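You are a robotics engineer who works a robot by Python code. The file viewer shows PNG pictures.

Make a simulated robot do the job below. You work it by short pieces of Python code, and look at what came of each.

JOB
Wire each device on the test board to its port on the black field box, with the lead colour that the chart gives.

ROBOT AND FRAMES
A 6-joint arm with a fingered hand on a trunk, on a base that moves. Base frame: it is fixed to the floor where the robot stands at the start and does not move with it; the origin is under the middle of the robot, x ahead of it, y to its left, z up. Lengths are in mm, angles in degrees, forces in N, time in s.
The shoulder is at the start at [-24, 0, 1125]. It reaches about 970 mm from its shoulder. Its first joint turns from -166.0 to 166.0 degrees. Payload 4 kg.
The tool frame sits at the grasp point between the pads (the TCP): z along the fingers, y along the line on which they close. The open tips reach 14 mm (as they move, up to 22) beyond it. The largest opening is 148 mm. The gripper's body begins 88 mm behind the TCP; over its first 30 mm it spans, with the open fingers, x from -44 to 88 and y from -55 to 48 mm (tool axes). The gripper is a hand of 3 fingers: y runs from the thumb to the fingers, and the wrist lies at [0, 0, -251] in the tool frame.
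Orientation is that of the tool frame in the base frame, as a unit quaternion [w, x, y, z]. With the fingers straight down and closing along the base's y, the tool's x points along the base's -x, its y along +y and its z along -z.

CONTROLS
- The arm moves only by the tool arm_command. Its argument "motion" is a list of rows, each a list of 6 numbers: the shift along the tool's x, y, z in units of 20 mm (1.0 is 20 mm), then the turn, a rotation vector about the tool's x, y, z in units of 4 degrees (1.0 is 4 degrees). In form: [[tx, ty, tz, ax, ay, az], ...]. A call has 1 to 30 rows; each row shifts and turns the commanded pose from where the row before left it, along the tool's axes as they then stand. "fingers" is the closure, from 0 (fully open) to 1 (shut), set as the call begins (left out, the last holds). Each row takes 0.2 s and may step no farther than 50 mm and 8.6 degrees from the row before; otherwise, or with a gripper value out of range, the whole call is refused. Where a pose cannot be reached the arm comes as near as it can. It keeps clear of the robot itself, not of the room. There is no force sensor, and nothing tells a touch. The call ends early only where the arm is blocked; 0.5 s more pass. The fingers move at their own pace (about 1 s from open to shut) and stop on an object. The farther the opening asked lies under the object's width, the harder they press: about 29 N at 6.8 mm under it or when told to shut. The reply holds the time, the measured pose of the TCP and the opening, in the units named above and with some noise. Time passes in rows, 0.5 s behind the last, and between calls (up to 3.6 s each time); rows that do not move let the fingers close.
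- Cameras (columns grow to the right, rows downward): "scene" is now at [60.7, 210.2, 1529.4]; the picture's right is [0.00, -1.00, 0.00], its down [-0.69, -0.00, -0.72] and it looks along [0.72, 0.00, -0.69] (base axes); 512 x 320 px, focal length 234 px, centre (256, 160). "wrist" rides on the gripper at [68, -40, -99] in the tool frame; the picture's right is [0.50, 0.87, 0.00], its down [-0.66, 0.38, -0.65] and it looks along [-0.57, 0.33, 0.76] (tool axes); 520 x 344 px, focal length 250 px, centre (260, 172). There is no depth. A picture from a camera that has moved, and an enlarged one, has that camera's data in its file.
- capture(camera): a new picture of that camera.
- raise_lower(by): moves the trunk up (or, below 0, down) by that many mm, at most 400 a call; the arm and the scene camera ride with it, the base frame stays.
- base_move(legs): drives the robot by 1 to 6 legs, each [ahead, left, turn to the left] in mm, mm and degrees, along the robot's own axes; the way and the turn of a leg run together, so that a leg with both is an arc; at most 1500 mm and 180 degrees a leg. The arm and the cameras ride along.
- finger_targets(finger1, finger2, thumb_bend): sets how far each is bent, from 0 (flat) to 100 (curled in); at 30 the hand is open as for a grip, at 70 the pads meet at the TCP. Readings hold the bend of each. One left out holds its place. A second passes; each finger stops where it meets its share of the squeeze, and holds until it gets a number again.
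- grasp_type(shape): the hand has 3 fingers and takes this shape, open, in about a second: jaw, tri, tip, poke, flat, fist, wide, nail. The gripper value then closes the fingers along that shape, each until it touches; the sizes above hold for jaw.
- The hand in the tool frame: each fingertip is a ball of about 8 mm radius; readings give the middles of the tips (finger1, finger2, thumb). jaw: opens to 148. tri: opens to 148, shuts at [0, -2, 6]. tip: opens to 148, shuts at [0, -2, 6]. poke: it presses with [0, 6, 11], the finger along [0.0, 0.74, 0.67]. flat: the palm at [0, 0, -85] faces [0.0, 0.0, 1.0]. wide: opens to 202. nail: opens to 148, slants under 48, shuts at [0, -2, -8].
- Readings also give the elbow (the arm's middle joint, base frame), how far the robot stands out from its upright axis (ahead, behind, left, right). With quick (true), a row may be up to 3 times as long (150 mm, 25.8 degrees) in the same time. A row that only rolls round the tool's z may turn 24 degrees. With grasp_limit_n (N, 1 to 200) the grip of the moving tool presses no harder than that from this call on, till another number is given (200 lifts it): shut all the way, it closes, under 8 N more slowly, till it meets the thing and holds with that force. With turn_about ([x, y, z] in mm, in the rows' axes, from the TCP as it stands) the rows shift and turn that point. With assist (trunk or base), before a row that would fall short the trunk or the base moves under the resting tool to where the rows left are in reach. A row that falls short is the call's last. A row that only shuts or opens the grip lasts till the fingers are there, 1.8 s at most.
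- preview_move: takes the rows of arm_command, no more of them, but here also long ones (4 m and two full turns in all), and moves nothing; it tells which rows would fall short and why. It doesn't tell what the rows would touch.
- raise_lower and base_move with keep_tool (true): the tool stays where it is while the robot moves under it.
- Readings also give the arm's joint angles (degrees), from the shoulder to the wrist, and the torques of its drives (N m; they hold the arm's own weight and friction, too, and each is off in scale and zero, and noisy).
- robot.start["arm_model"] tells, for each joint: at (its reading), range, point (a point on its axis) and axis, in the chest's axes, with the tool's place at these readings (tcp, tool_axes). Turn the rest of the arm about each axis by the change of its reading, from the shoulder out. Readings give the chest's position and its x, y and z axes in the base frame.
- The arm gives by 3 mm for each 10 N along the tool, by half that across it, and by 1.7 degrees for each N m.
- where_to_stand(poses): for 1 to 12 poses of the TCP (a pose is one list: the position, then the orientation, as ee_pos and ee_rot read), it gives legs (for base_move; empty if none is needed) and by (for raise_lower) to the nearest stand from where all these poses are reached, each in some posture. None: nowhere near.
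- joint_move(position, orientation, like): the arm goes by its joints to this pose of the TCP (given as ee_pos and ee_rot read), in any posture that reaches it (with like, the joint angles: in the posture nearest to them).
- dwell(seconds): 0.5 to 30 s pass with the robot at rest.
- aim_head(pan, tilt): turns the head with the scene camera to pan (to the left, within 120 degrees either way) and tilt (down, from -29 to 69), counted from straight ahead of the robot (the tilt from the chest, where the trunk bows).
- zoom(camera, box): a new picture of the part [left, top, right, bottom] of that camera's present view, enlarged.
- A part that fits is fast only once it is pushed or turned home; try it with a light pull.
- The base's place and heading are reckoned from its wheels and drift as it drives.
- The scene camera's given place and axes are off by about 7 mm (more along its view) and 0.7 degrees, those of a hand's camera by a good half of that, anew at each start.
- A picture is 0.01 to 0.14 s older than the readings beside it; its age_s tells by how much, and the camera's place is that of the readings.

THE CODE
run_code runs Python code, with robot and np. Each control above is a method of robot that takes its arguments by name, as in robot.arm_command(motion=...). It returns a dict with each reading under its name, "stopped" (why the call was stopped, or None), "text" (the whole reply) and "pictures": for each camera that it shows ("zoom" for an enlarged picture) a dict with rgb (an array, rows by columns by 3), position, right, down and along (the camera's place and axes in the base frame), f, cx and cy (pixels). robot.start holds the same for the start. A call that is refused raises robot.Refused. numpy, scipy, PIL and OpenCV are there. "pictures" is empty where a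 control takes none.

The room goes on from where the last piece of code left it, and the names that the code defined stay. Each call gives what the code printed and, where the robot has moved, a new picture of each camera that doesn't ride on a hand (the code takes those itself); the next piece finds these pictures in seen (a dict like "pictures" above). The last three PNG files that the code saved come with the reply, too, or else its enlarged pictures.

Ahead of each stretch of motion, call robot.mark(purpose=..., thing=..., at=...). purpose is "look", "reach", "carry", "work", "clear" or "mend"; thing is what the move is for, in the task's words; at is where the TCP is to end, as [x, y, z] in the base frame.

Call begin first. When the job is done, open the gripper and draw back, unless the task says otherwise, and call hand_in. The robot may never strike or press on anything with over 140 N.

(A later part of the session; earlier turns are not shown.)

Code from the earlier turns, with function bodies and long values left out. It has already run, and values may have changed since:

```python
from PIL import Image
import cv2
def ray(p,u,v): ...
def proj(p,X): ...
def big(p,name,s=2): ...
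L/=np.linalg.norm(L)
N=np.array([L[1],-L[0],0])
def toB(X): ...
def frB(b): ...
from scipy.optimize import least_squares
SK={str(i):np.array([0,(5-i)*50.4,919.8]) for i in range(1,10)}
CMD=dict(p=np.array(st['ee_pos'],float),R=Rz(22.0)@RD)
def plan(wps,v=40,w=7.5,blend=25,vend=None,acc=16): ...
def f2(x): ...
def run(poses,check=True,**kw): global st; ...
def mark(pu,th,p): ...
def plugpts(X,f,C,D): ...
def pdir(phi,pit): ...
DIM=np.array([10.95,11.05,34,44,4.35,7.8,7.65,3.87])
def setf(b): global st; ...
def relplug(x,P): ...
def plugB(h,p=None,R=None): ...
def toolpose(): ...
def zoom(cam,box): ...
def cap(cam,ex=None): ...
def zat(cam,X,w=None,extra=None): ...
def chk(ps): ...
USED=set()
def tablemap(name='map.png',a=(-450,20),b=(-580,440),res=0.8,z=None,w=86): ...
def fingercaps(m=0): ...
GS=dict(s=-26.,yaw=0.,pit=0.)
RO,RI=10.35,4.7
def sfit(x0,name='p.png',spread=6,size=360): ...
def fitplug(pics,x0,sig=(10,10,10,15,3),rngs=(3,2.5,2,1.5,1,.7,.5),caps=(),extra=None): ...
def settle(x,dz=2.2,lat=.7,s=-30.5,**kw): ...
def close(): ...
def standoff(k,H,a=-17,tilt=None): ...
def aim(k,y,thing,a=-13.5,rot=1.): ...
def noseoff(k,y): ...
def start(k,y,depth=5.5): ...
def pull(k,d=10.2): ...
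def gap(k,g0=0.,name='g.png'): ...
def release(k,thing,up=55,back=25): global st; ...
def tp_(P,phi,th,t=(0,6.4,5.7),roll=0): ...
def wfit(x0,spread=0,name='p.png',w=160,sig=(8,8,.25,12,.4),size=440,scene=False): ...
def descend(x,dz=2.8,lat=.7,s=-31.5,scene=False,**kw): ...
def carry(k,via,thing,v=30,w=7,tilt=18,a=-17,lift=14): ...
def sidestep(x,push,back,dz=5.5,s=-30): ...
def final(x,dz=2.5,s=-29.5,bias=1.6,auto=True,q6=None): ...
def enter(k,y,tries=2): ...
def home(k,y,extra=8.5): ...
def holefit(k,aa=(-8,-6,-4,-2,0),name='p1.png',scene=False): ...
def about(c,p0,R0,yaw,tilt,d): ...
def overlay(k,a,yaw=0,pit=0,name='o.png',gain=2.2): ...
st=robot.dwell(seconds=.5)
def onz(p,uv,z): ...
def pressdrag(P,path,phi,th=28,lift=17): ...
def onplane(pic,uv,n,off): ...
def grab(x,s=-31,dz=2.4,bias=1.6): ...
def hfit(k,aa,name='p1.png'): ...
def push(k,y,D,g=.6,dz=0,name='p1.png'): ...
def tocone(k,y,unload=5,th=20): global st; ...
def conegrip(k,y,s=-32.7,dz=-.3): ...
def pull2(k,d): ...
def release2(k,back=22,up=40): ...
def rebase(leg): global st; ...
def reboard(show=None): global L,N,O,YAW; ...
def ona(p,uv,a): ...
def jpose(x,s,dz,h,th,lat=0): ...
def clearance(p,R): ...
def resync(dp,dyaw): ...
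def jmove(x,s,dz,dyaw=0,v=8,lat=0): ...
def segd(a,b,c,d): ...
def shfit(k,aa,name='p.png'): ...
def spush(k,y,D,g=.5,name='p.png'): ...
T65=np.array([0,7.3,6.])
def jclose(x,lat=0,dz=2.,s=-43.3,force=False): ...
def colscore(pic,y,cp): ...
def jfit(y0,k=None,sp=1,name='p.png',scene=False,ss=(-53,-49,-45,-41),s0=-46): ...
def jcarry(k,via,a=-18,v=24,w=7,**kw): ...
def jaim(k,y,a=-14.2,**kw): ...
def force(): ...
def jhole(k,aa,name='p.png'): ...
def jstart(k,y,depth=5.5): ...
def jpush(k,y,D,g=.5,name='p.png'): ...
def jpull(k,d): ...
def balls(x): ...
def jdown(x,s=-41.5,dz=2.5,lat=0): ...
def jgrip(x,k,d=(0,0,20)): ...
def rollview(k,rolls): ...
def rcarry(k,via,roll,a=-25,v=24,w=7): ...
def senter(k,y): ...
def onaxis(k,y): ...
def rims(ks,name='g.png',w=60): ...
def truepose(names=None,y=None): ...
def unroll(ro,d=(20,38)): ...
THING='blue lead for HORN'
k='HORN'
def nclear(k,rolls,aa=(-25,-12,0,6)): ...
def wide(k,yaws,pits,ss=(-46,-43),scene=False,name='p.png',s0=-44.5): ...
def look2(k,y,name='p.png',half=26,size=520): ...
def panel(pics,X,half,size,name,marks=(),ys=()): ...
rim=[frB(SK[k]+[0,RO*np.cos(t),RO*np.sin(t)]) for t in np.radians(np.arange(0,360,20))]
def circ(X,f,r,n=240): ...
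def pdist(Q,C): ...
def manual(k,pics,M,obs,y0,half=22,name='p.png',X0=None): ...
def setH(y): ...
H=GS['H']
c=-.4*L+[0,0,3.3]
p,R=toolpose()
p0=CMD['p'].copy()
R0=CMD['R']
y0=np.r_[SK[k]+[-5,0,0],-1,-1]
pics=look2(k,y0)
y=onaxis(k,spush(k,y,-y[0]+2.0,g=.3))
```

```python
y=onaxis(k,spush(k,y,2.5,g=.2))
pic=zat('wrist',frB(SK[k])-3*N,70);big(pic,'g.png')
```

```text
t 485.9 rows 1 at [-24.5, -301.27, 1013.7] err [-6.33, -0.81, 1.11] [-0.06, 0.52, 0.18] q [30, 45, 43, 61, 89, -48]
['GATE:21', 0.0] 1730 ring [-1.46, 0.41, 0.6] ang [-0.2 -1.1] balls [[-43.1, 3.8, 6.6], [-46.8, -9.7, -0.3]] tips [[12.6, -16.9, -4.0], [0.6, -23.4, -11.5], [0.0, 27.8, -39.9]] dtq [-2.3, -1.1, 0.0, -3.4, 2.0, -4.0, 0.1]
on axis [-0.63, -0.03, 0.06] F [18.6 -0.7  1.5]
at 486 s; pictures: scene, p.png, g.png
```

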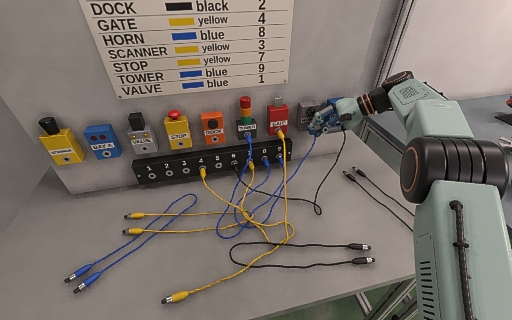

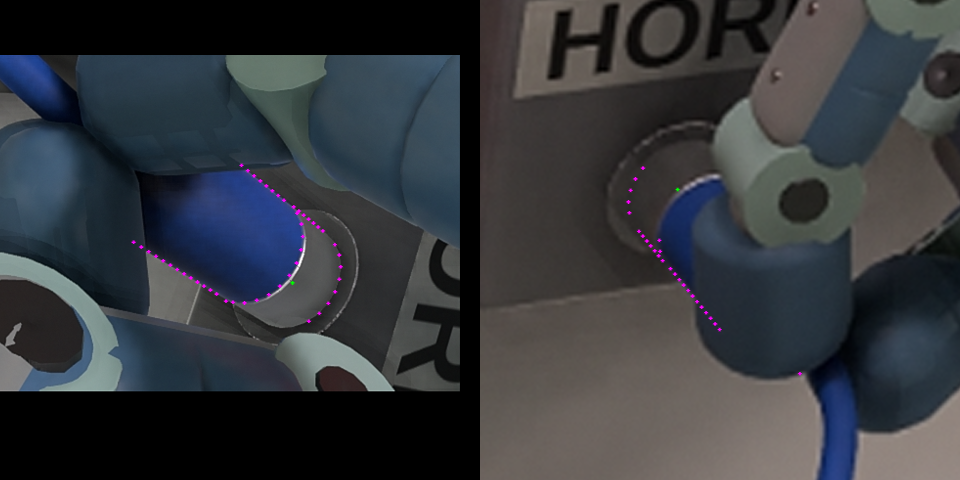

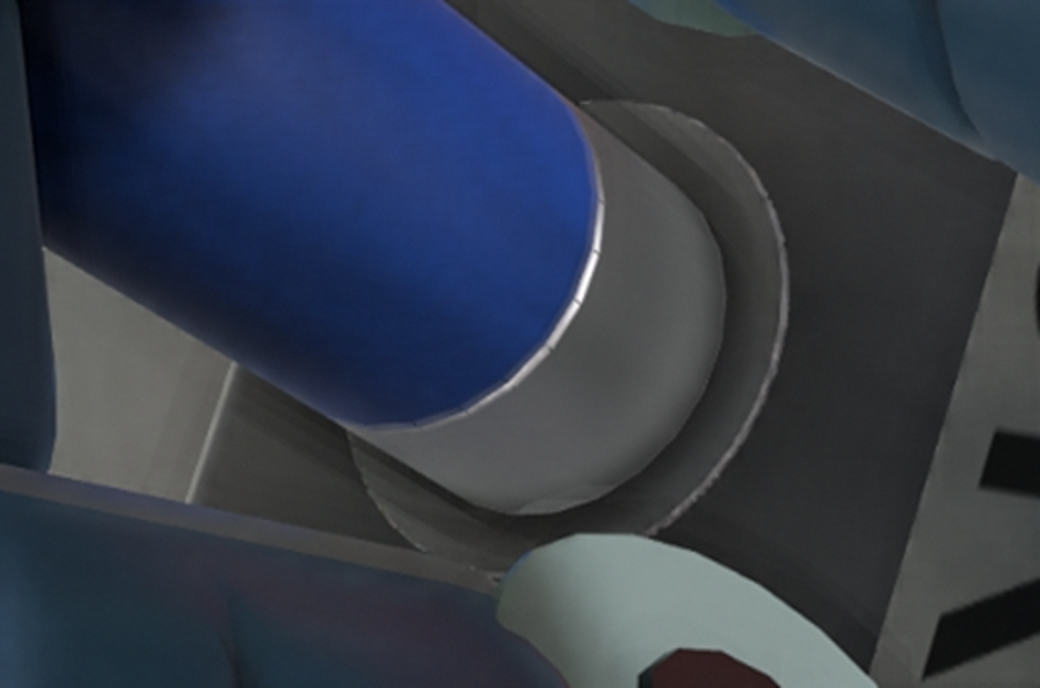

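```python
p0=CMD['p'].copy();R0=CMD['R'];run([(p0-N*d,R0) for d in (4,9,13)])
y=onaxis(k,shfit(k,(-2,0)));print(st['bend'])
```

```text
t 487.0 rows 3 at [-28.6, -301.56, 1013.1] err [2.63, -0.82, 0.3] [-0.14, 0.15, -0.16] q [30, 43, 48, 61, 88, -50]
['GATE:24', 0.0] 1964 ring [-0.87, 0.34, 0.44] ang [-0.9  0.3] balls [[-48.1, 3.8, 6.7], [-51.2, -9.7, 0.5]] tips [[12.6, -16.9, -4.0], [0.7, -22.5, -11.6], [-0.2, 28.5, -40.8]] dtq [1.0, -0.6, -0.1, 0.3, -0.8, 1.3, 0.1]
on axis [-0.22, -0.0, 0.01] F [-6.8 -0.7  0.4]
[74.0, 81.0, 100.0]
at 487 s; pictures: scene, p.png
```

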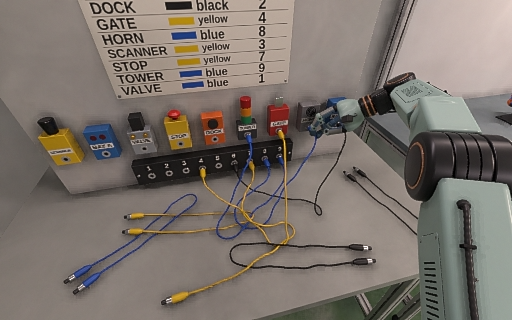

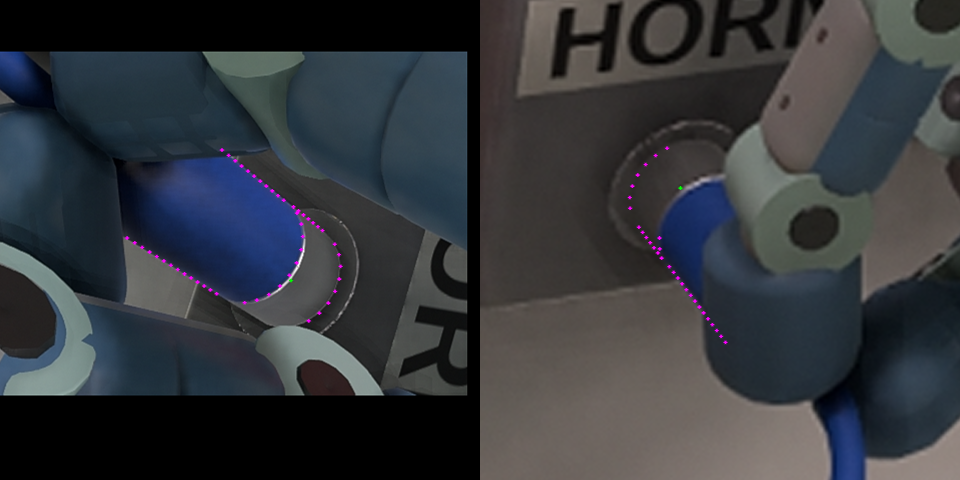

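```python
USED.add('HORN')
x=sfit((-80,-423,10),'p.png',spread=4); tablemap('map.png',a=(-450,0),b=(-560,400),res=.8)
```

```text
[-88.57, -422.18, 857.28, 13.56, -0.55] sc 3001 106 106
at 487 s; pictures: p.png, map.png
```

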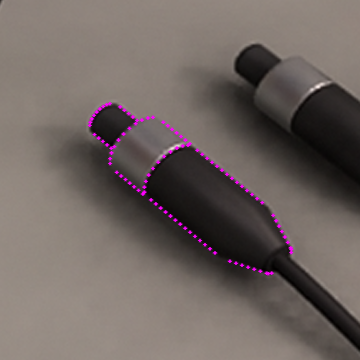

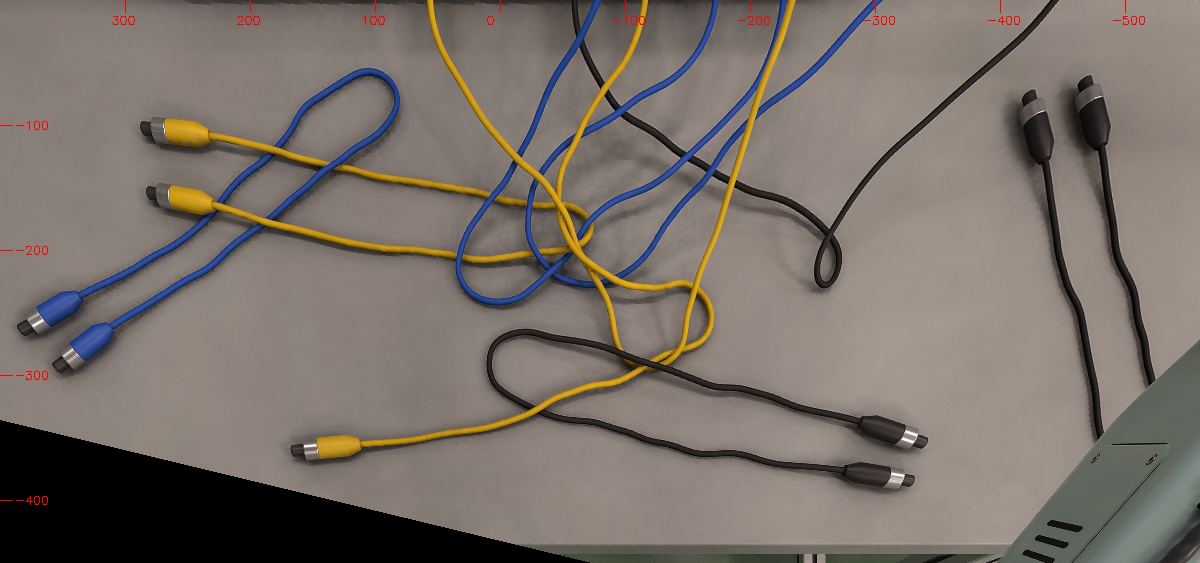

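```python
pg,Rg=jpose(x,-41.5,2.6,x[3],27)
mark('clear',THING,CMD['p']-30*N+[0,0,30]);setf([65,61,None])
R0=CMD['R'];p0=CMD['p'].copy();u=-R0[:,2];u=u-(u@N)*N;u/=np.linalg.norm(u);xx=R0[:,0]-(R0[:,0]@N)*N
wp=[(p0-24*N-3*xx+u*6,R0),(p0-32*N-3*xx+u*34,R0),tp_((-135,-365,1060),10,27,T65,18),tp_((-190,-432,1000),x[3],27,T65),tp_((-165,-440,920),x[3],27,T65),(pg+[0,0,18],Rg)]
ps=plan(wp,v=32,w=7.5,blend=14);chk(ps)
THING='black lead for port 5';k='5';mark('reach',THING,pg)
run(ps);setf([66,66,None]);big(cap('wrist'),'w.png');xs=x.copy();x=wfit(x,spread=2,scene=True)
```

```text
bend [65.0, 61.0, 100.0] tips [[27.6, -10.3, 1.2], [-19.6, 14.5, 4.0], [0.0, 28.3, -38.3]] 
q min [31, 11, 51, 36, 42, -75, 0] max [40, 41, 94, 61, 89, -51, 0]
t 491.7 rows 15 at [-137.51, -432.53, 882.0] err [0.55, 1.2, 1.71] [-0.13, 0.24, -0.27] q [34, 25, 91, 40, 42, -73]
bend [66.0, 66.0, 100.0] tips [[12.7, 7.0, 6.0], [-13.1, 7.4, 7.0], [0.7, 28.1, -37.6]] 
[-89.38, -421.74, 857.87, 12.49, -1.29] sc 2461 inl 85/96 [] balls [[-41.1, 12.2, 20.9], [-39.9, -13.5, 20.3]] hand-cmd [0.4, 1.1, 2.0] tq [-19.38, -7.51, -0.07]
at 493 s; pictures: scene, w.png, p.png
```

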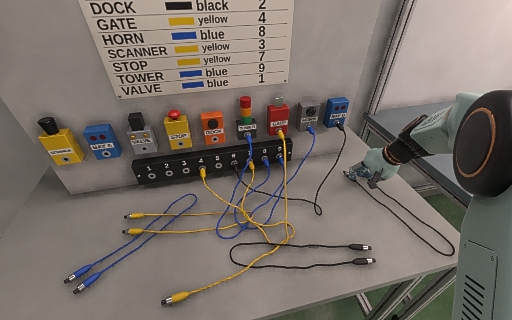

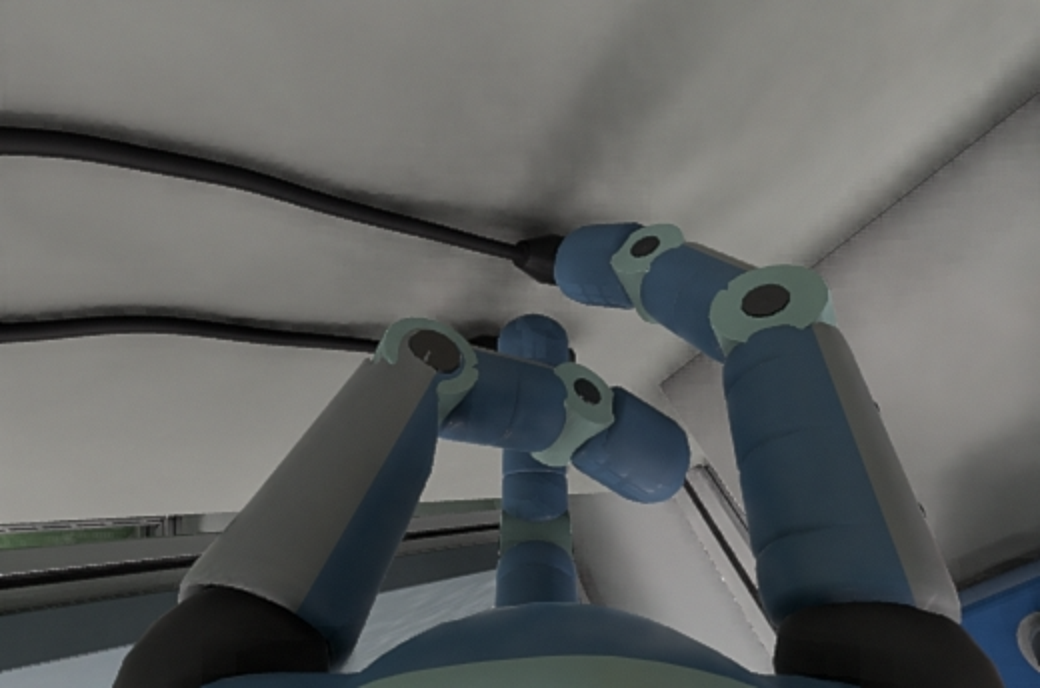

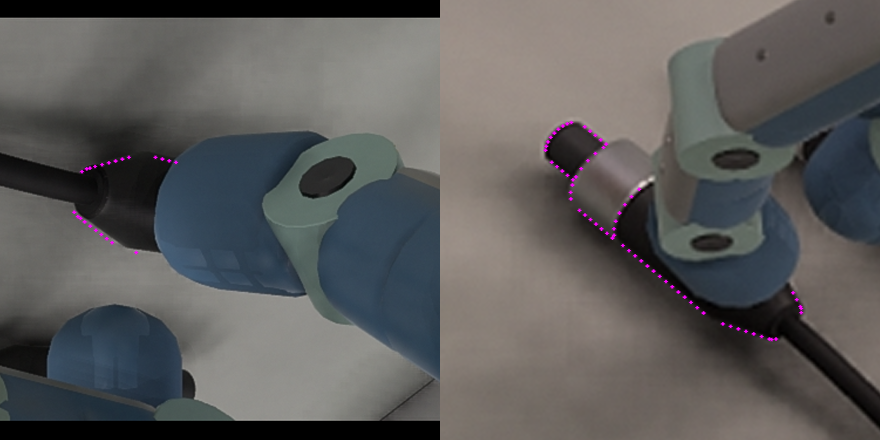

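```python
def jgrip(x,k,d=(0,0,20),num=73,scene=False):
    setf([num,num,None]);print('F',force())
    mark('carry',THING,frB(SK[k]+[-62,0,0]));p,R=toolpose();x=np.r_[x[:4],-2];H=((frB(x[:3])-p)@R,pdir(*x[3:5])@R)
    run(plan([(CMD['p']+d[0]*N+d[1]*L+[0,0,d[2]],CMD['R'])],v=9));print(st['fingertips'],st['bend']);p,R=toolpose();return jfit(plugB(H,p,R),sp=.6,ss=(-47,-44,-41),s0=-44.5,scene=scene)
x2=jdown(x,s=-40.8)
B=balls(x);assert abs(B[:,0].mean()+40.8)<1.6 and abs(B[:,1].mean())<1.6 and B[:,2].mean()<4.2,B
y=jgrip(x,k,scene=True)
```

```text
t 493.6 rows 3 at [-139.33, -433.84, 862.2] err [-0.05, -0.26, 0.13] [-0.1, 0.13, -0.22] q [34, 26, 92, 42, 40, -76]
t 494.1 rows 1 at [-139.07, -432.66, 864.7] err [-0.36, -0.24, 1.84] [-0.08, 0.25, -0.1] q [34, 26, 92, 42, 40, -75]
[-89.12, -421.22, 857.34, 14.15, -0.53] sc 1007 inl 32/32 [] balls [[-41.7, 13.8, 4.5], [-41.2, -12.1, 3.8]] hand-cmd [-0.4, -0.2, 1.8] tq [-19.77, -7.14, -0.08]
by the hover fit [[-41.8, 13.0, 4.5], [-40.5, -12.8, 3.8]] F [-0.2  0.  -0.2]
bend [70.0, 70.0, 100.0] tips [[5.8, 4.2, 4.7], [-7.1, 2.8, 4.8], [-0.2, 27.6, -38.9]] 
F [ 0.8 -0.1 -0.9]
t 496.5 rows 3 at [-139.22, -431.95, 883.6] err [-0.43, 0.04, 1.38] [-0.15, 0.1, -0.27] q [34, 24, 92, 40, 42, -73]
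[[7.3, -0.1, 3.4], [-5.6, -0.4, 3.5], [-0.1, 28.6, -37.5]] [72.0, 72.0, 100.0]
[] sc 1860 inl 60/61 sd [0.64, 0.54, 0.66, 0.44, 0.45] balls [[-47.3, 5.2, 1.6], [-47.0, -7.7, 1.5]] in hand: yaw -2.4 tilt 28.0 | ang [10.9, -1.2] [-91.62, -420.93, 878.25]
at 497 s; pictures: scene, p.png
```

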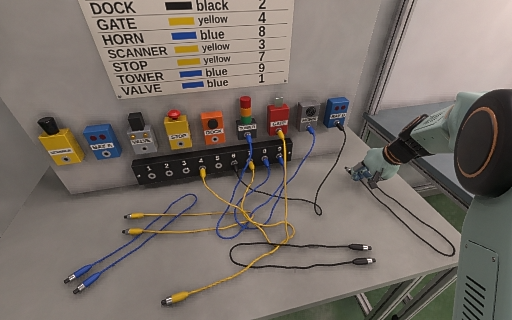

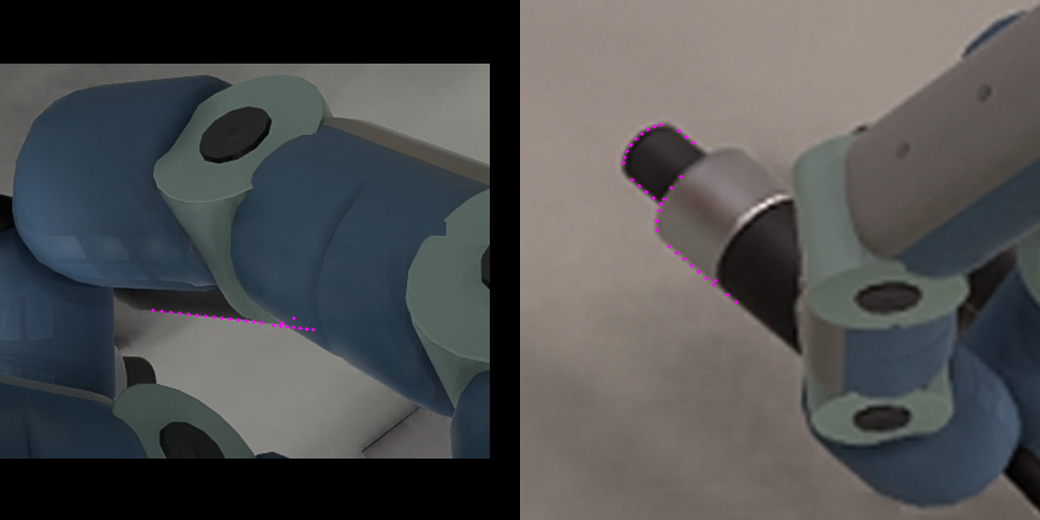

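```python
p,R=toolpose();P=p+R@np.array(st['fingertips'])[:2].mean(0)
pics=[zat('wrist',P,110),zat('scene',P,56)];M=panel(pics,P,30,600,'p.png',ys=[y],marks=list(p+np.array(st['fingertips'])[:2]@R.T))
```

```text
at 497 s; pictures: p.png
```

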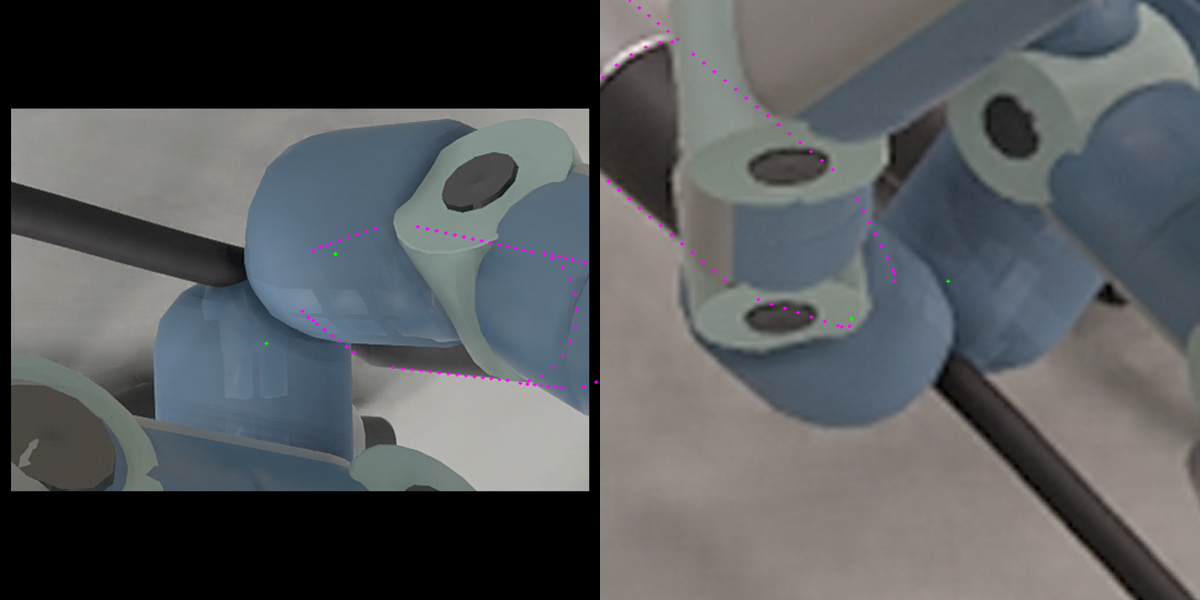

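```python
H=GS['H'];TJ=np.array(st['fingertips'])[:2].mean(0)
ps=plan([tp_(P,ph,th,TJ) for P,ph,th in [((-205,-415,935),25,27),((-240,-320,972),42,27),((-238,-100,975),60,27),((-200,95,948),65,27)]],v=30,w=7,blend=30);chk(ps);run(ps)
print(st['fingertips'],st['bend']);p,R=toolpose();big(cap('wrist'),'w.png');y=jfit(plugB(H,p,R),sp=1,ss=(-48,-45),s0=-47,scene=True)
```

```text
q min [-21, -2, 93, 22, 41, -95, 0] max [39, 23, 112, 41, 58, -60, 0]
t 501.6 rows 23 at [-199.2, 92.3, 951.4] err [0.62, -0.84, 0.02] [0.2, 0.11, -0.2] q [-21, 10, 100, 23, 41, -60]
[[7.0, -2.2, 3.1], [-6.6, -3.8, 0.8], [-0.3, 27.5, -41.0]] [72.0, 73.0, 100.0]
['3:58', 0.01] sc 1699 inl 61/63 sd [0.45, 0.13, 0.45, 0.25, 0.4] balls [[-49.8, 4.1, 0.0], [-51.2, -9.7, 1.2]] in hand: yaw -4.9 tilt 30.9 | ang [59.9, -3.8] [-176.89, 135.72, 944.83]
at 502 s; pictures: scene, w.png, p.png
```

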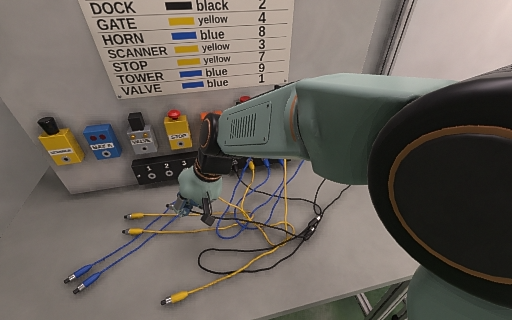

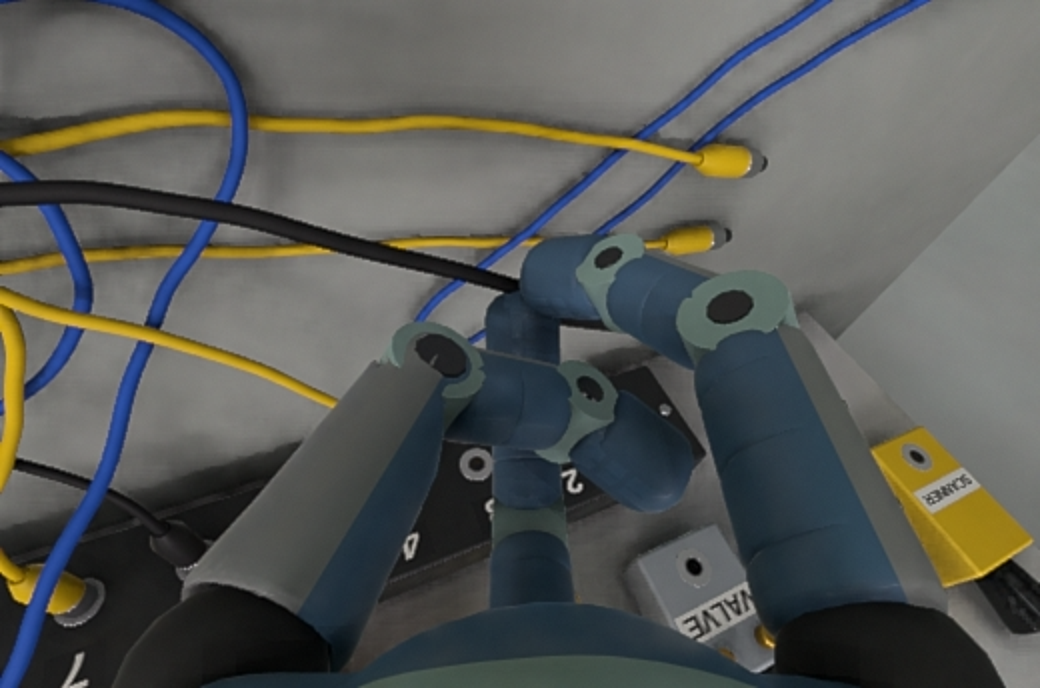

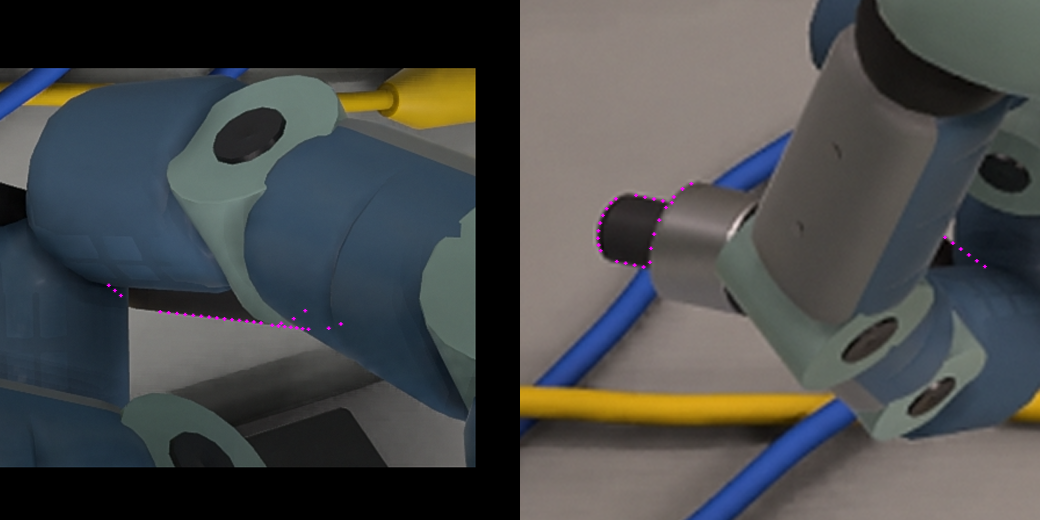

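```python
H0=GS['H'];tips0=np.array(st['fingertips'])[:2];y=jcarry(k,[((-180,55,938),35,27),((-128,12,917),8,27)],a=-19);print(st['bend'])
```

```text
q min [-22, 8, 93, -23, 27, -56, 0] max [-18, 21, 105, 21, 40, 30, 0]
t 505.0 rows 12 at [-68.48, -3.8, 908.6] err [0.17, -0.41, 0.99] [-0.11, -0.04, 0.05] q [-18, 21, 92, -23, 27, 30]
[[7.1, 0.8, 4.4], [-5.3, 0.7, 3.0], [-0.3, 27.5, -41.0]]
['3:36', '4:21', 0.06] sc -1 inl 8/8 sd [3.86, 4.96, 4.98, 5.7, 5.8] balls [[-50.0, 6.2, 0.4], [-50.7, -6.2, 1.6]] in hand: yaw -0.9 tilt 34.5 | ang [4.0, -3.6] ring [-16.06, 1.45, -2.53] nose [-5.11, 2.21, -3.22]
[71.0, 72.0, 100.0]
at 508 s; pictures: scene, w.png, p.png
```

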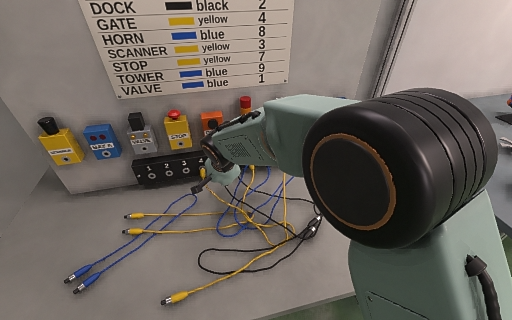

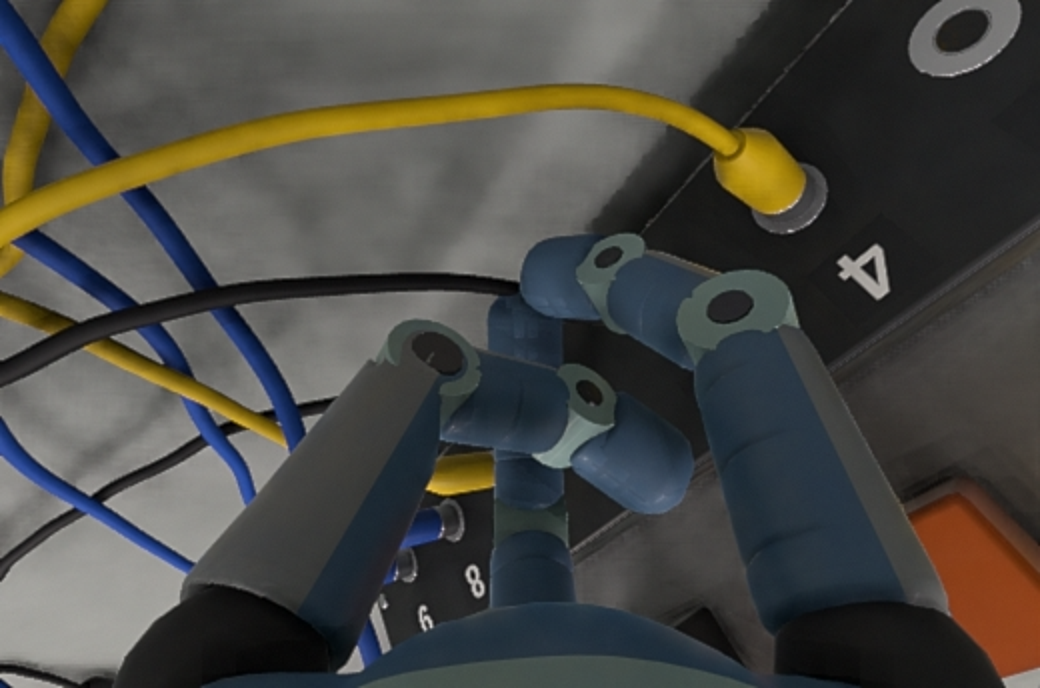

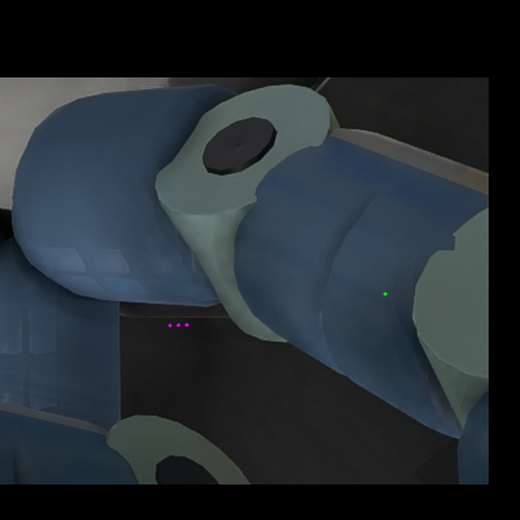

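```python
p,R,ex,ks=truepose();P=p+R@np.array(st['fingertips'])[:2].mean(0);y0=plugB(H0,p,R)
def bright(pic,name,g=.5,ys=(),marks=(),sc=2,lo=0,hi=255):
    im=np.asarray(pic['rgb']).astype(float);im=(255*np.clip((im-lo)/(hi-lo),0,1)**g).astype(np.uint8);im=cv2.resize(im,None,fx=sc,fy=sc,interpolation=cv2.INTER_CUBIC)
    for y in ys:
        Q,T=plugpts(frB(y[:3]),pdir(*y[3:5]),pic['position'],DIM)
        for uv in proj(pic,Q): cv2.circle(im,tuple(np.round((uv*sc-.5)*8).astype(int).tolist()),9,(255,0,255),-1,cv2.LINE_AA,3)
    for m in marks: cv2.circle(im,tuple(np.round((proj(pic,m)*sc-.5)*8).astype(int).tolist()),9,(0,255,0),-1,cv2.LINE_AA,3)
    Image.fromarray(im).save(name)
def rimpts(k): return [frB(SK[k]+[0,RO*np.cos(t),RO*np.sin(t)]) for t in np.radians(np.arange(0,360,15))]
pic=zat('wrist',P+18*N,130,ex);bright(pic,'p.png',g=.7,hi=130,ys=[y0],marks=rimpts(k));print(ks,f2(y0[:3]-SK[k]),y0[3:],f2(toB(P)-SK[k]))
```

```text
['3:36', '4:22', 0.05] [-19.71, -0.26, 0.59] [0. 0.] [-66.14, -2.03, 1.64]
at 508 s; pictures: p.png
```

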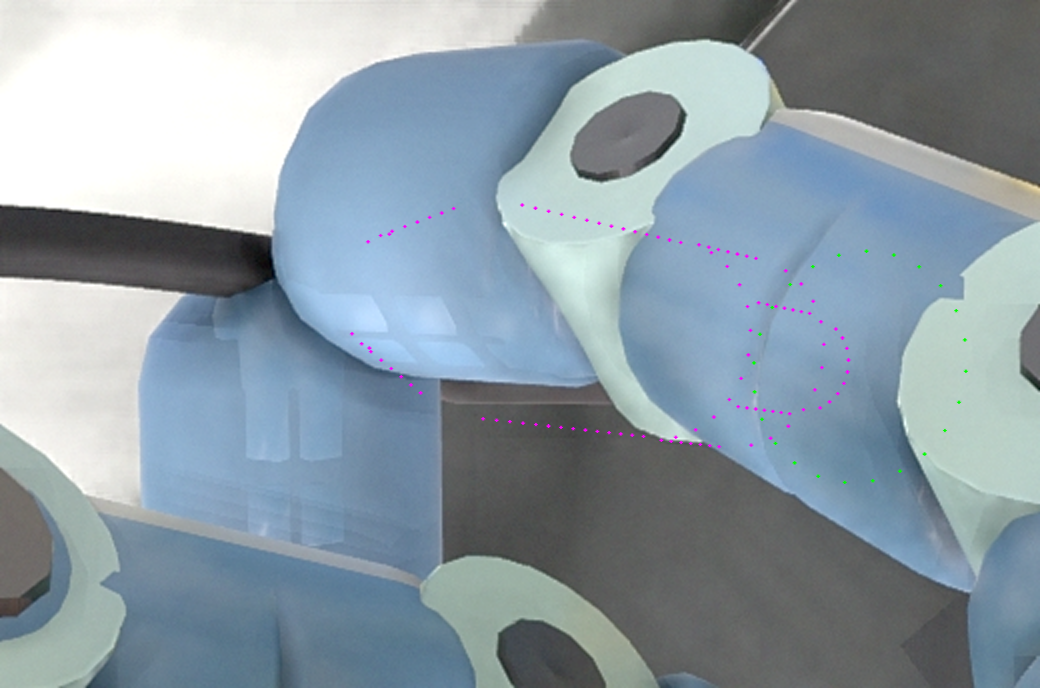

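```python
def edgeline(pic,x0,x1,yg,slope,half=9,n=14,sc=2):
    """sub-pixel edge along a nearly level line given in the 2x picture"""
    im=cv2.GaussianBlur(np.asarray(pic['rgb']).astype(np.float32),(0,0),.7);out=[]
    for x in np.linspace(x0,x1,n):
        yy=(yg+slope*(x-x0)+np.arange(-half,half+.01,.25))/sc;V=0
        for dx in np.arange(-5,6,1.): V=V+cv2.remap(im,np.full((len(yy),1),(x+dx)/sc-.5,np.float32),(yy[:,None]+slope*dx/sc-.5).astype(np.float32),cv2.INTER_LINEAR)[:,0]
        g=np.linalg.norm(V[6:]-V[:-6],axis=1);out.append((x/sc,yy[3+g.argmax()]))
    return np.array(out)
def sidefit(pic,E,y0,P,corner=None,sa=(2.5,2.5),off=(0,1.),so=(1.3,1.5),s0=-48,ss=2.,extra=None):
    def res(y):
        X=frB(y[:3]);f=pdir(*y[3:5]);r=[]
        for q in E:
            o,d=ray(pic,*q);n=np.cross(d,f);r.append((abs((X-o)@n)/np.linalg.norm(n)-7.7)/.12)
        if corner is not None:
            o,d=ray(pic,*corner);s=np.linalg.lstsq(np.c_[f,-d],o-X,rcond=None)[0][0];r.append((s+34)/1.)
        q=relplug(y,P);return np.r_[r,(q[0]-s0)/ss,(q[1:]-off)/so,(y[3:5]-y0[3:5])/sa,extra(y) if extra else []]
    s=least_squares(res,y0,loss='soft_l1');y=s.x;C=np.linalg.pinv(s.jac.T@s.jac);p,R=toolpose()
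    print('ring',f2(y[:3]-SK[k]),'ang',y[3:].round(1),'nose',f2(noseoff(k,y)),'P',relplug(y,P).round(1),'sd',np.sqrt(np.diag(C)).round(1),'res',s.fun.round(1).tolist());return y
E=edgeline(pic,472,600,403,0);print((E*2).round(1).T)
y=sidefit(pic,E,np.r_[y0[:3]+[0,5,0],6.5,-.5],P,corner=(458/2,402/2),off=(-1.2,.8),s0=-49);bright(pic,'p.png',g=.7,hi=130,ys=[y],marks=rimpts(k))
```

```text
[[472.  481.8 491.7 501.5 511.4 521.2 531.1 540.9 550.8 560.6 570.5 580.3 590.2 600. ]
 [404.  404.2 403.8 404.2 403.8 404.2 403.8 404.  403.8 404.2 404.  404.2 403.8 404.2]]
ring [-20.98, 3.28, -0.84] ang [ 5.7 -0.6] nose [-10.03, 4.38, -0.95] P [-45.5  -0.8   2. ] sd [2.1 1.8 1.7 1.9 1.8] res [0.0, 0.1, -0.2, 0.1, -0.2, 0.1, -0.2, -0.0, -0.2, 0.1, -0.0, 0.1, -0.2, 0.1, -0.5, 1.8, 0.3, 0.8, -0.3, -0.0]
at 508 s; pictures: p.png
```

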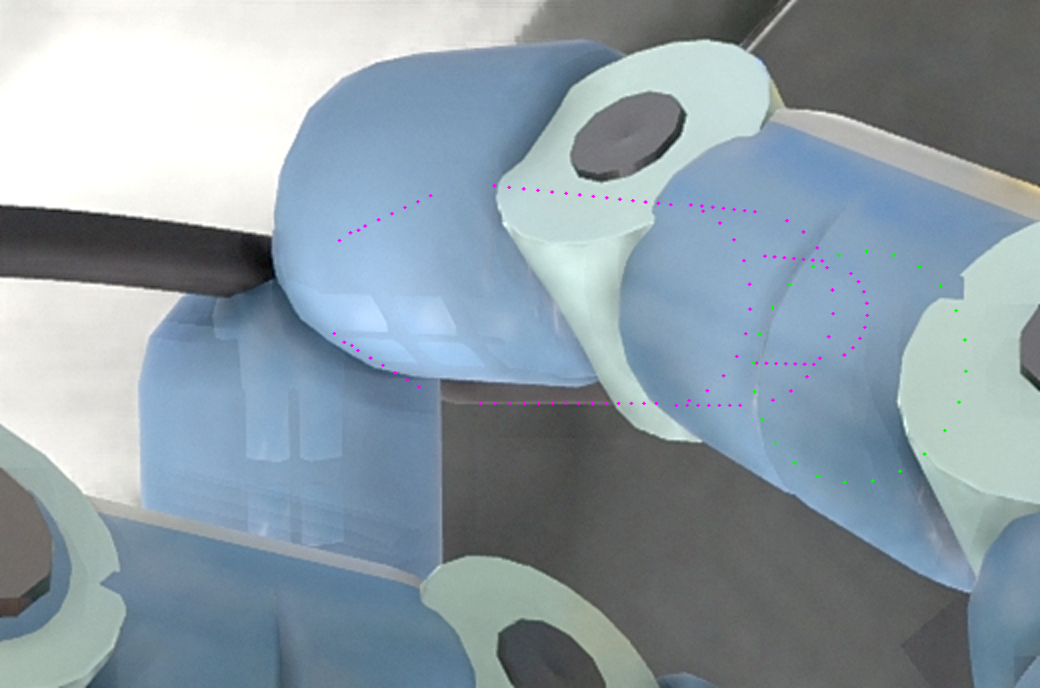

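```python
def feed(k,y,depth,c=None):
    GS['tq']=np.array(st['joint torques']);o=noseoff(k,y);c=-o[1]*L-[0,0,o[2]] if c is None else c;p0=CMD['p'].copy();R0=CMD['R'];D=depth-o[0];d0=max(.5,-o[0]-3.5)
    mark('work',THING,p0+c+N*(11-o[0]));run([(p0+c*.8+N*d0*.45,R0)]*int(d0>3)+[(p0+c+N*d,R0) for d in (d0,d0+(D-d0)/3,d0+(D-d0)*2/3,D)]);print(st['fingertips'],st['bend'],'F',force())
def wlook(k,y,H=None,name='p.png',hi=130,g=.7):
    p,R,ex,ks=truepose();P=p+R@np.array(st['fingertips'])[:2].mean(0);y0=plugB(H,p,R) if H is not None else y
    pic=zat('wrist',P+18*N,130,ex);bright(pic,name,g=g,hi=hi,ys=[y0],marks=rimpts(k));print(ks,'ring if rigid',f2(y0[:3]-SK[k]),y0[3:].round(1),'P',f2(toB(P)-SK[k]));return pic,P,y0
p,R,ex,ks=truepose();H=((frB(y[:3])-p)@R,pdir(*y[3:5])@R);GS['H']=H
feed(k,y,5.5);pic,P,y0=wlook(k,y,H)
```

```text
t 509.0 rows 5 at [-58.35, -7.54, 909.1] err [-5.86, -1.0, 0.75] [-0.2, 0.38, 0.02] q [-17, 22, 90, -20, 29, 26]
[[7.4, -2.3, 4.0], [-6.0, -3.8, 3.5], [1.2, 27.7, -39.1]] [72.0, 73.0, 100.0] F [14.9  0.5  0.2]
['4:21', 0.01] ring if rigid [-10.58, -2.88, 0.1] [ 5.7 -1. ] P [-58.95, -8.66, 0.95]
at 509 s; pictures: scene, p.png
```

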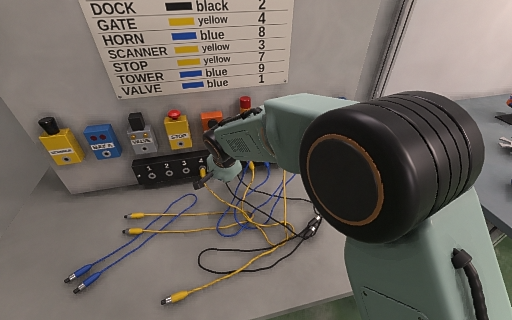

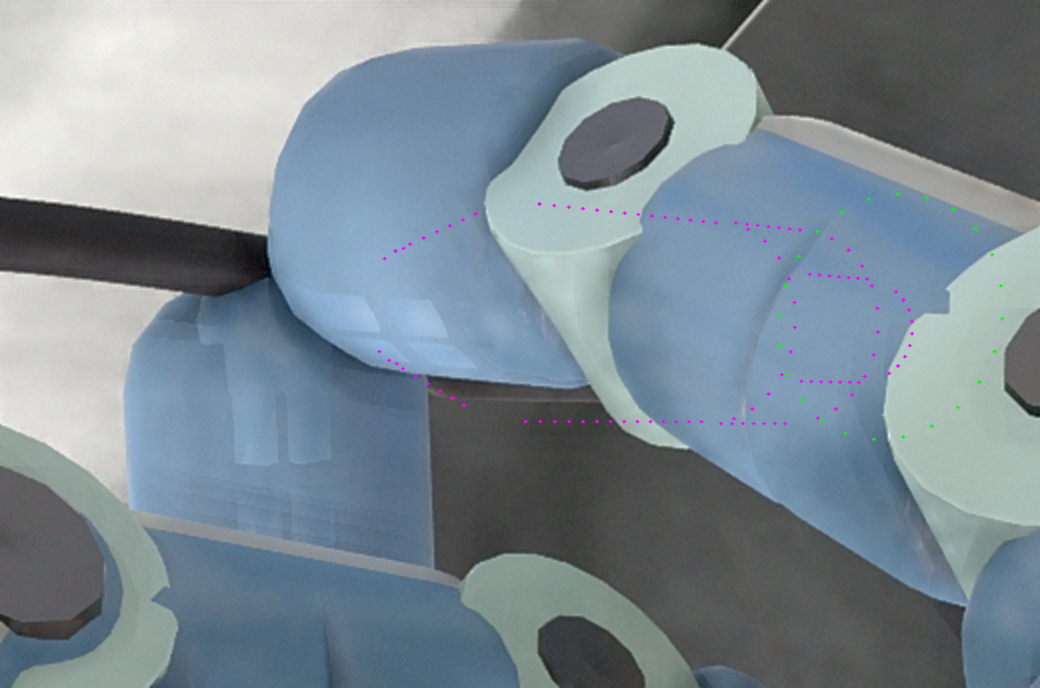

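```python
E=edgeline(pic,458,590,400,0);print((E*2).round(1).T[1])
for cx in (440,448):
    y=sidefit(pic,E,np.r_[y0[:3],6.5,-.5],P,corner=(cx/2,399/2),off=(-1.2,.8),s0=-47,ss=4,sa=(4,4),extra=lambda y:[(noseoff(k,y)[0]+.2)/.3])
z=zat('wrist',frB(y[:3])-34*N,87,truepose()[2]);bright(z,'p.png',g=.7,hi=110,ys=[y])
```

```text
[396.2 398.  396.  398.  398.  398.  402.  401.8 402.  401.8 402.  402.  402.2 401.8]
ring [-11.26, -6.51, -4.46] ang [ 2.7 -1.8] nose [-0.28, -5.99, -4.79] P [-47.9   0.1   3.9] sd [0.3 2.5 2.5 3.4 3.4] res [-0.2, 0.5, -1.0, -0.1, -0.4, -0.7, 1.4, 1.0, 0.8, 0.3, 0.2, -0.2, -0.3, -1.0, -1.2, -0.2, 1.0, 2.1, -0.9, -0.3, -0.3]
ring [-11.25, -6.02, -3.98] ang [ 2.9 -1.6] nose [-0.27, -5.47, -4.28] P [-47.9  -0.2   3.6] sd [0.3 2.4 2.4 3.3 3.3] res [-0.2, 0.5, -1.0, -0.1, -0.4, -0.7, 1.4, 1.0, 0.8, 0.3, 0.2, -0.2, -0.3, -1.0, -1.0, -0.2, 0.7, 1.9, -0.9, -0.3, -0.2]
at 509 s; pictures: p.png
```

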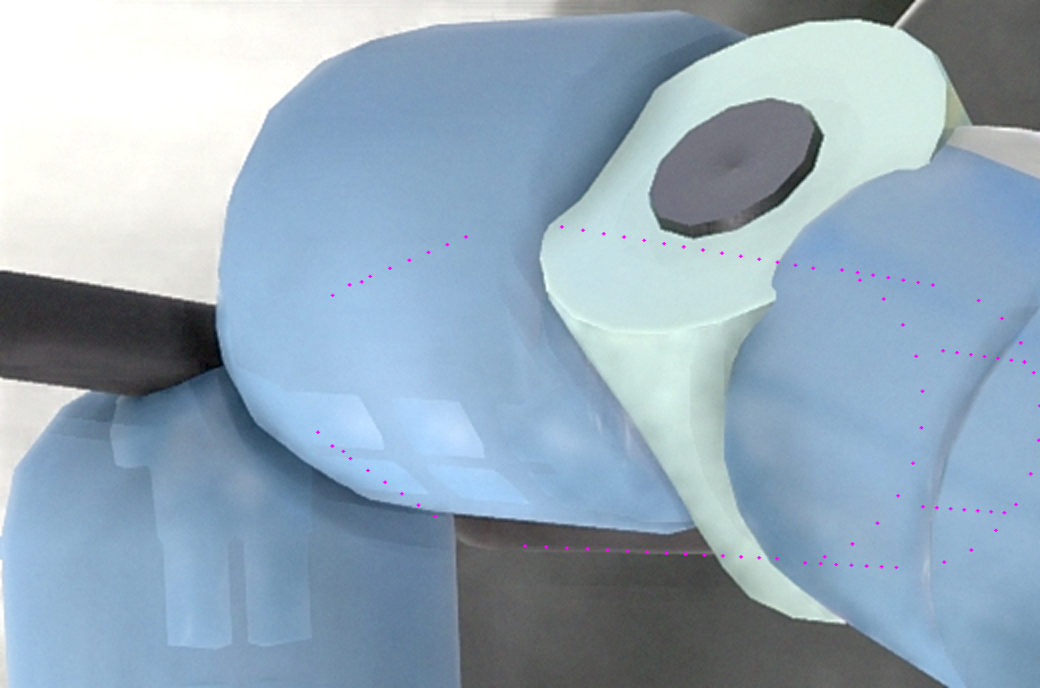

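```python
z=zat('scene',frB(SK[k])-20*N,70);bright(z,'p.png',g=.7,hi=200,ys=[y],marks=rimpts(k))
```

```text
at 509 s; pictures: p.png
```

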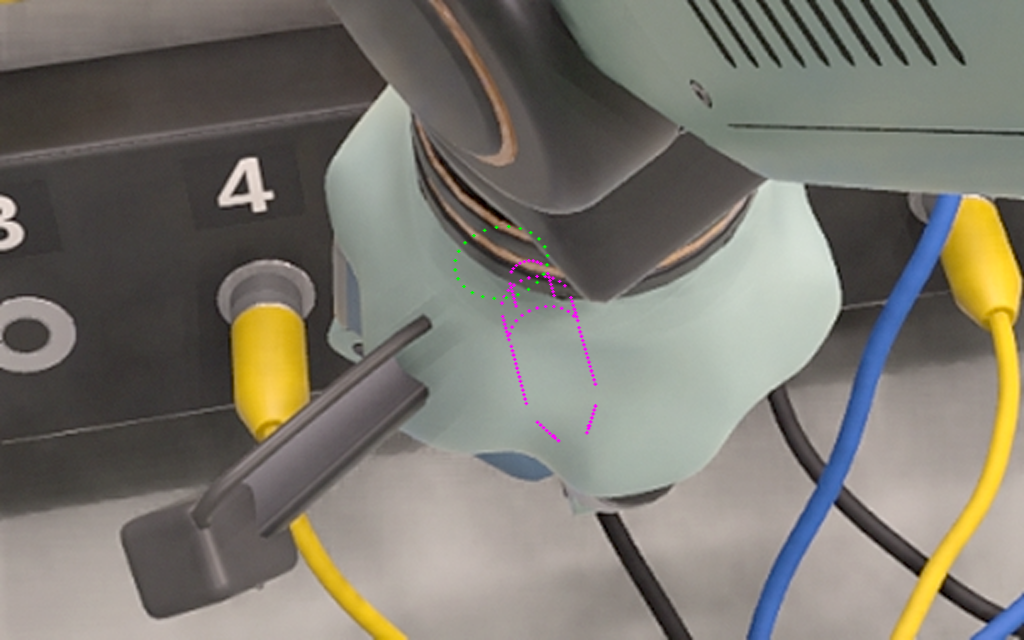

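```python
E=edgeline(z:=zat('wrist',frB(y[:3])-34*N,87,truepose()[2]),500,700,552,.014,half=4);print((E*2).round(1).T[1]);bright(z,'p.png',g=1,lo=20,hi=80,sc=2)
for cx in (470,485):
    y1=sidefit(z,E,np.r_[y[:3],4,-2],P,corner=(cx/2,549/2),off=(0,3.8),so=(1.3,1.3),s0=-47.5,ss=3,sa=(2.5,2.5),extra=lambda y:[(noseoff(k,y)[0]+.2)/.3])
for i in range(3):
    p,R,ex,ks=truepose();print(ks,f2(toB(p)),f2(toB(toolpose()[0])),f2(toB(CMD['p'])))
```

```text
[548.8 549.  549.2 549.4 549.6 552.3 552.  552.  553.7 554.2 553.9 553.9 554.1 554. ]
ring [-11.23, -7.1, -5.36] ang [ 3.1 -2.3] nose [-0.25, -6.51, -5.79] P [-47.9   1.    4.4] sd [0.3 1.4 1.4 1.8 1.8] res [0.1, -0.0, -0.2, -0.3, -0.4, 0.5, 0.2, -0.0, 0.5, 0.5, 0.1, -0.1, -0.2, -0.5, -0.6, -0.1, 0.8, 0.5, -0.4, -0.1, -0.2]
ring [-11.21, -6.46, -4.74] ang [ 3.4 -2. ] nose [-0.23, -5.82, -5.13] P [-48.    0.6   4. ] sd [0.3 1.3 1.3 1.7 1.7] res [0.1, -0.1, -0.2, -0.3, -0.4, 0.5, 0.2, -0.0, 0.5, 0.5, 0.1, -0.1, -0.2, -0.5, -0.3, -0.2, 0.5, 0.2, -0.3, -0.0, -0.1]
['4:21', 0.01] [-58.17, -9.24, 909.73] [-58.21, -8.21, 909.57] [-52.35, -7.21, 908.81]
['4:21', 0.01] [-58.17, -9.24, 909.73] [-58.21, -8.21, 909.57] [-52.35, -7.21, 908.81]
['4:21', 0.01] [-58.17, -9.23, 909.73] [-58.21, -8.21, 909.57] [-52.35, -7.21, 908.81]
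at 509 s; pictures: p.png
```

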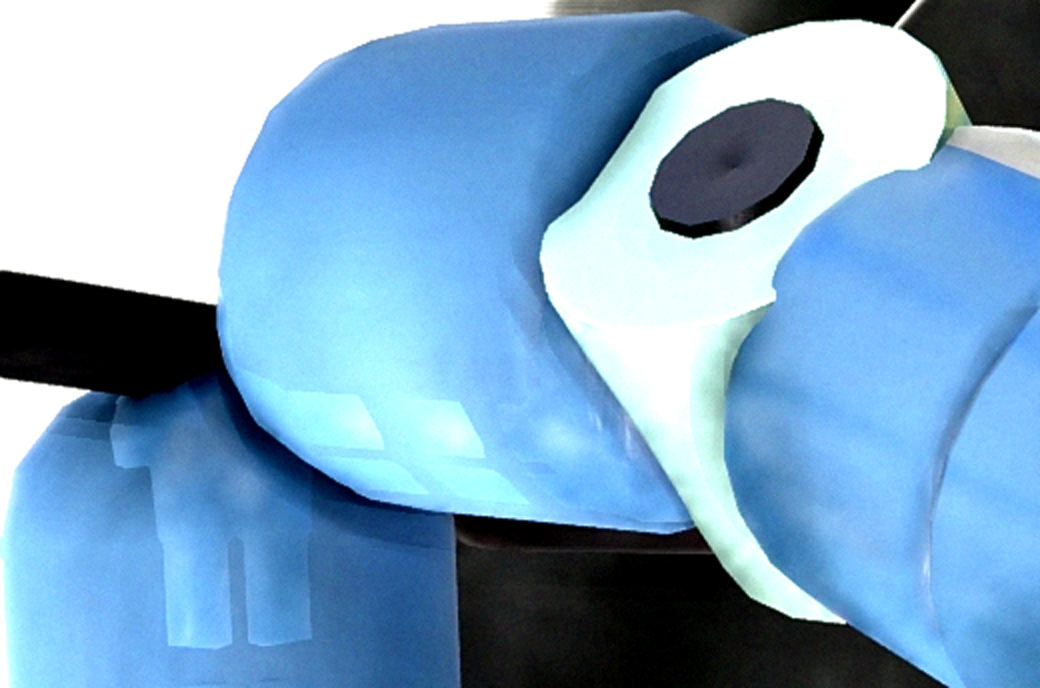

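```python
p0=CMD['p'].copy();R0=CMD['R'];c=5.2*L+[0,0,5.0];mark('mend',THING,p0+c-4.5*N)
run([(p0-6*N,R0),(p0-11.5*N,R0),(p0-11.5*N+c*.7,R0),(p0-11*N+c,R0),(p0-8*N+c,R0),(p0-5*N+c,R0)]);print(st['fingertips'],st['bend'],'F',force())
pic,P,y0=wlook(k,y1)
```

```text
t 511.2 rows 6 at [-57.76, -1.52, 914.4] err [0.2, 0.04, 1.42] [-0.06, -0.11, -0.14] q [-18, 22, 90, -21, 29, 28]
[[6.0, 2.2, 4.6], [-3.7, 1.4, 2.4], [0.2, 28.2, -38.5]] [71.0, 72.0, 100.0] F [-0.  -0.4  0.1]
['4:22', 0.0] ring if rigid [-11.21, -6.46, -4.74] [ 3.4 -2. ] P [-53.94, -1.45, 9.24]
at 512 s; pictures: scene, p.png
```

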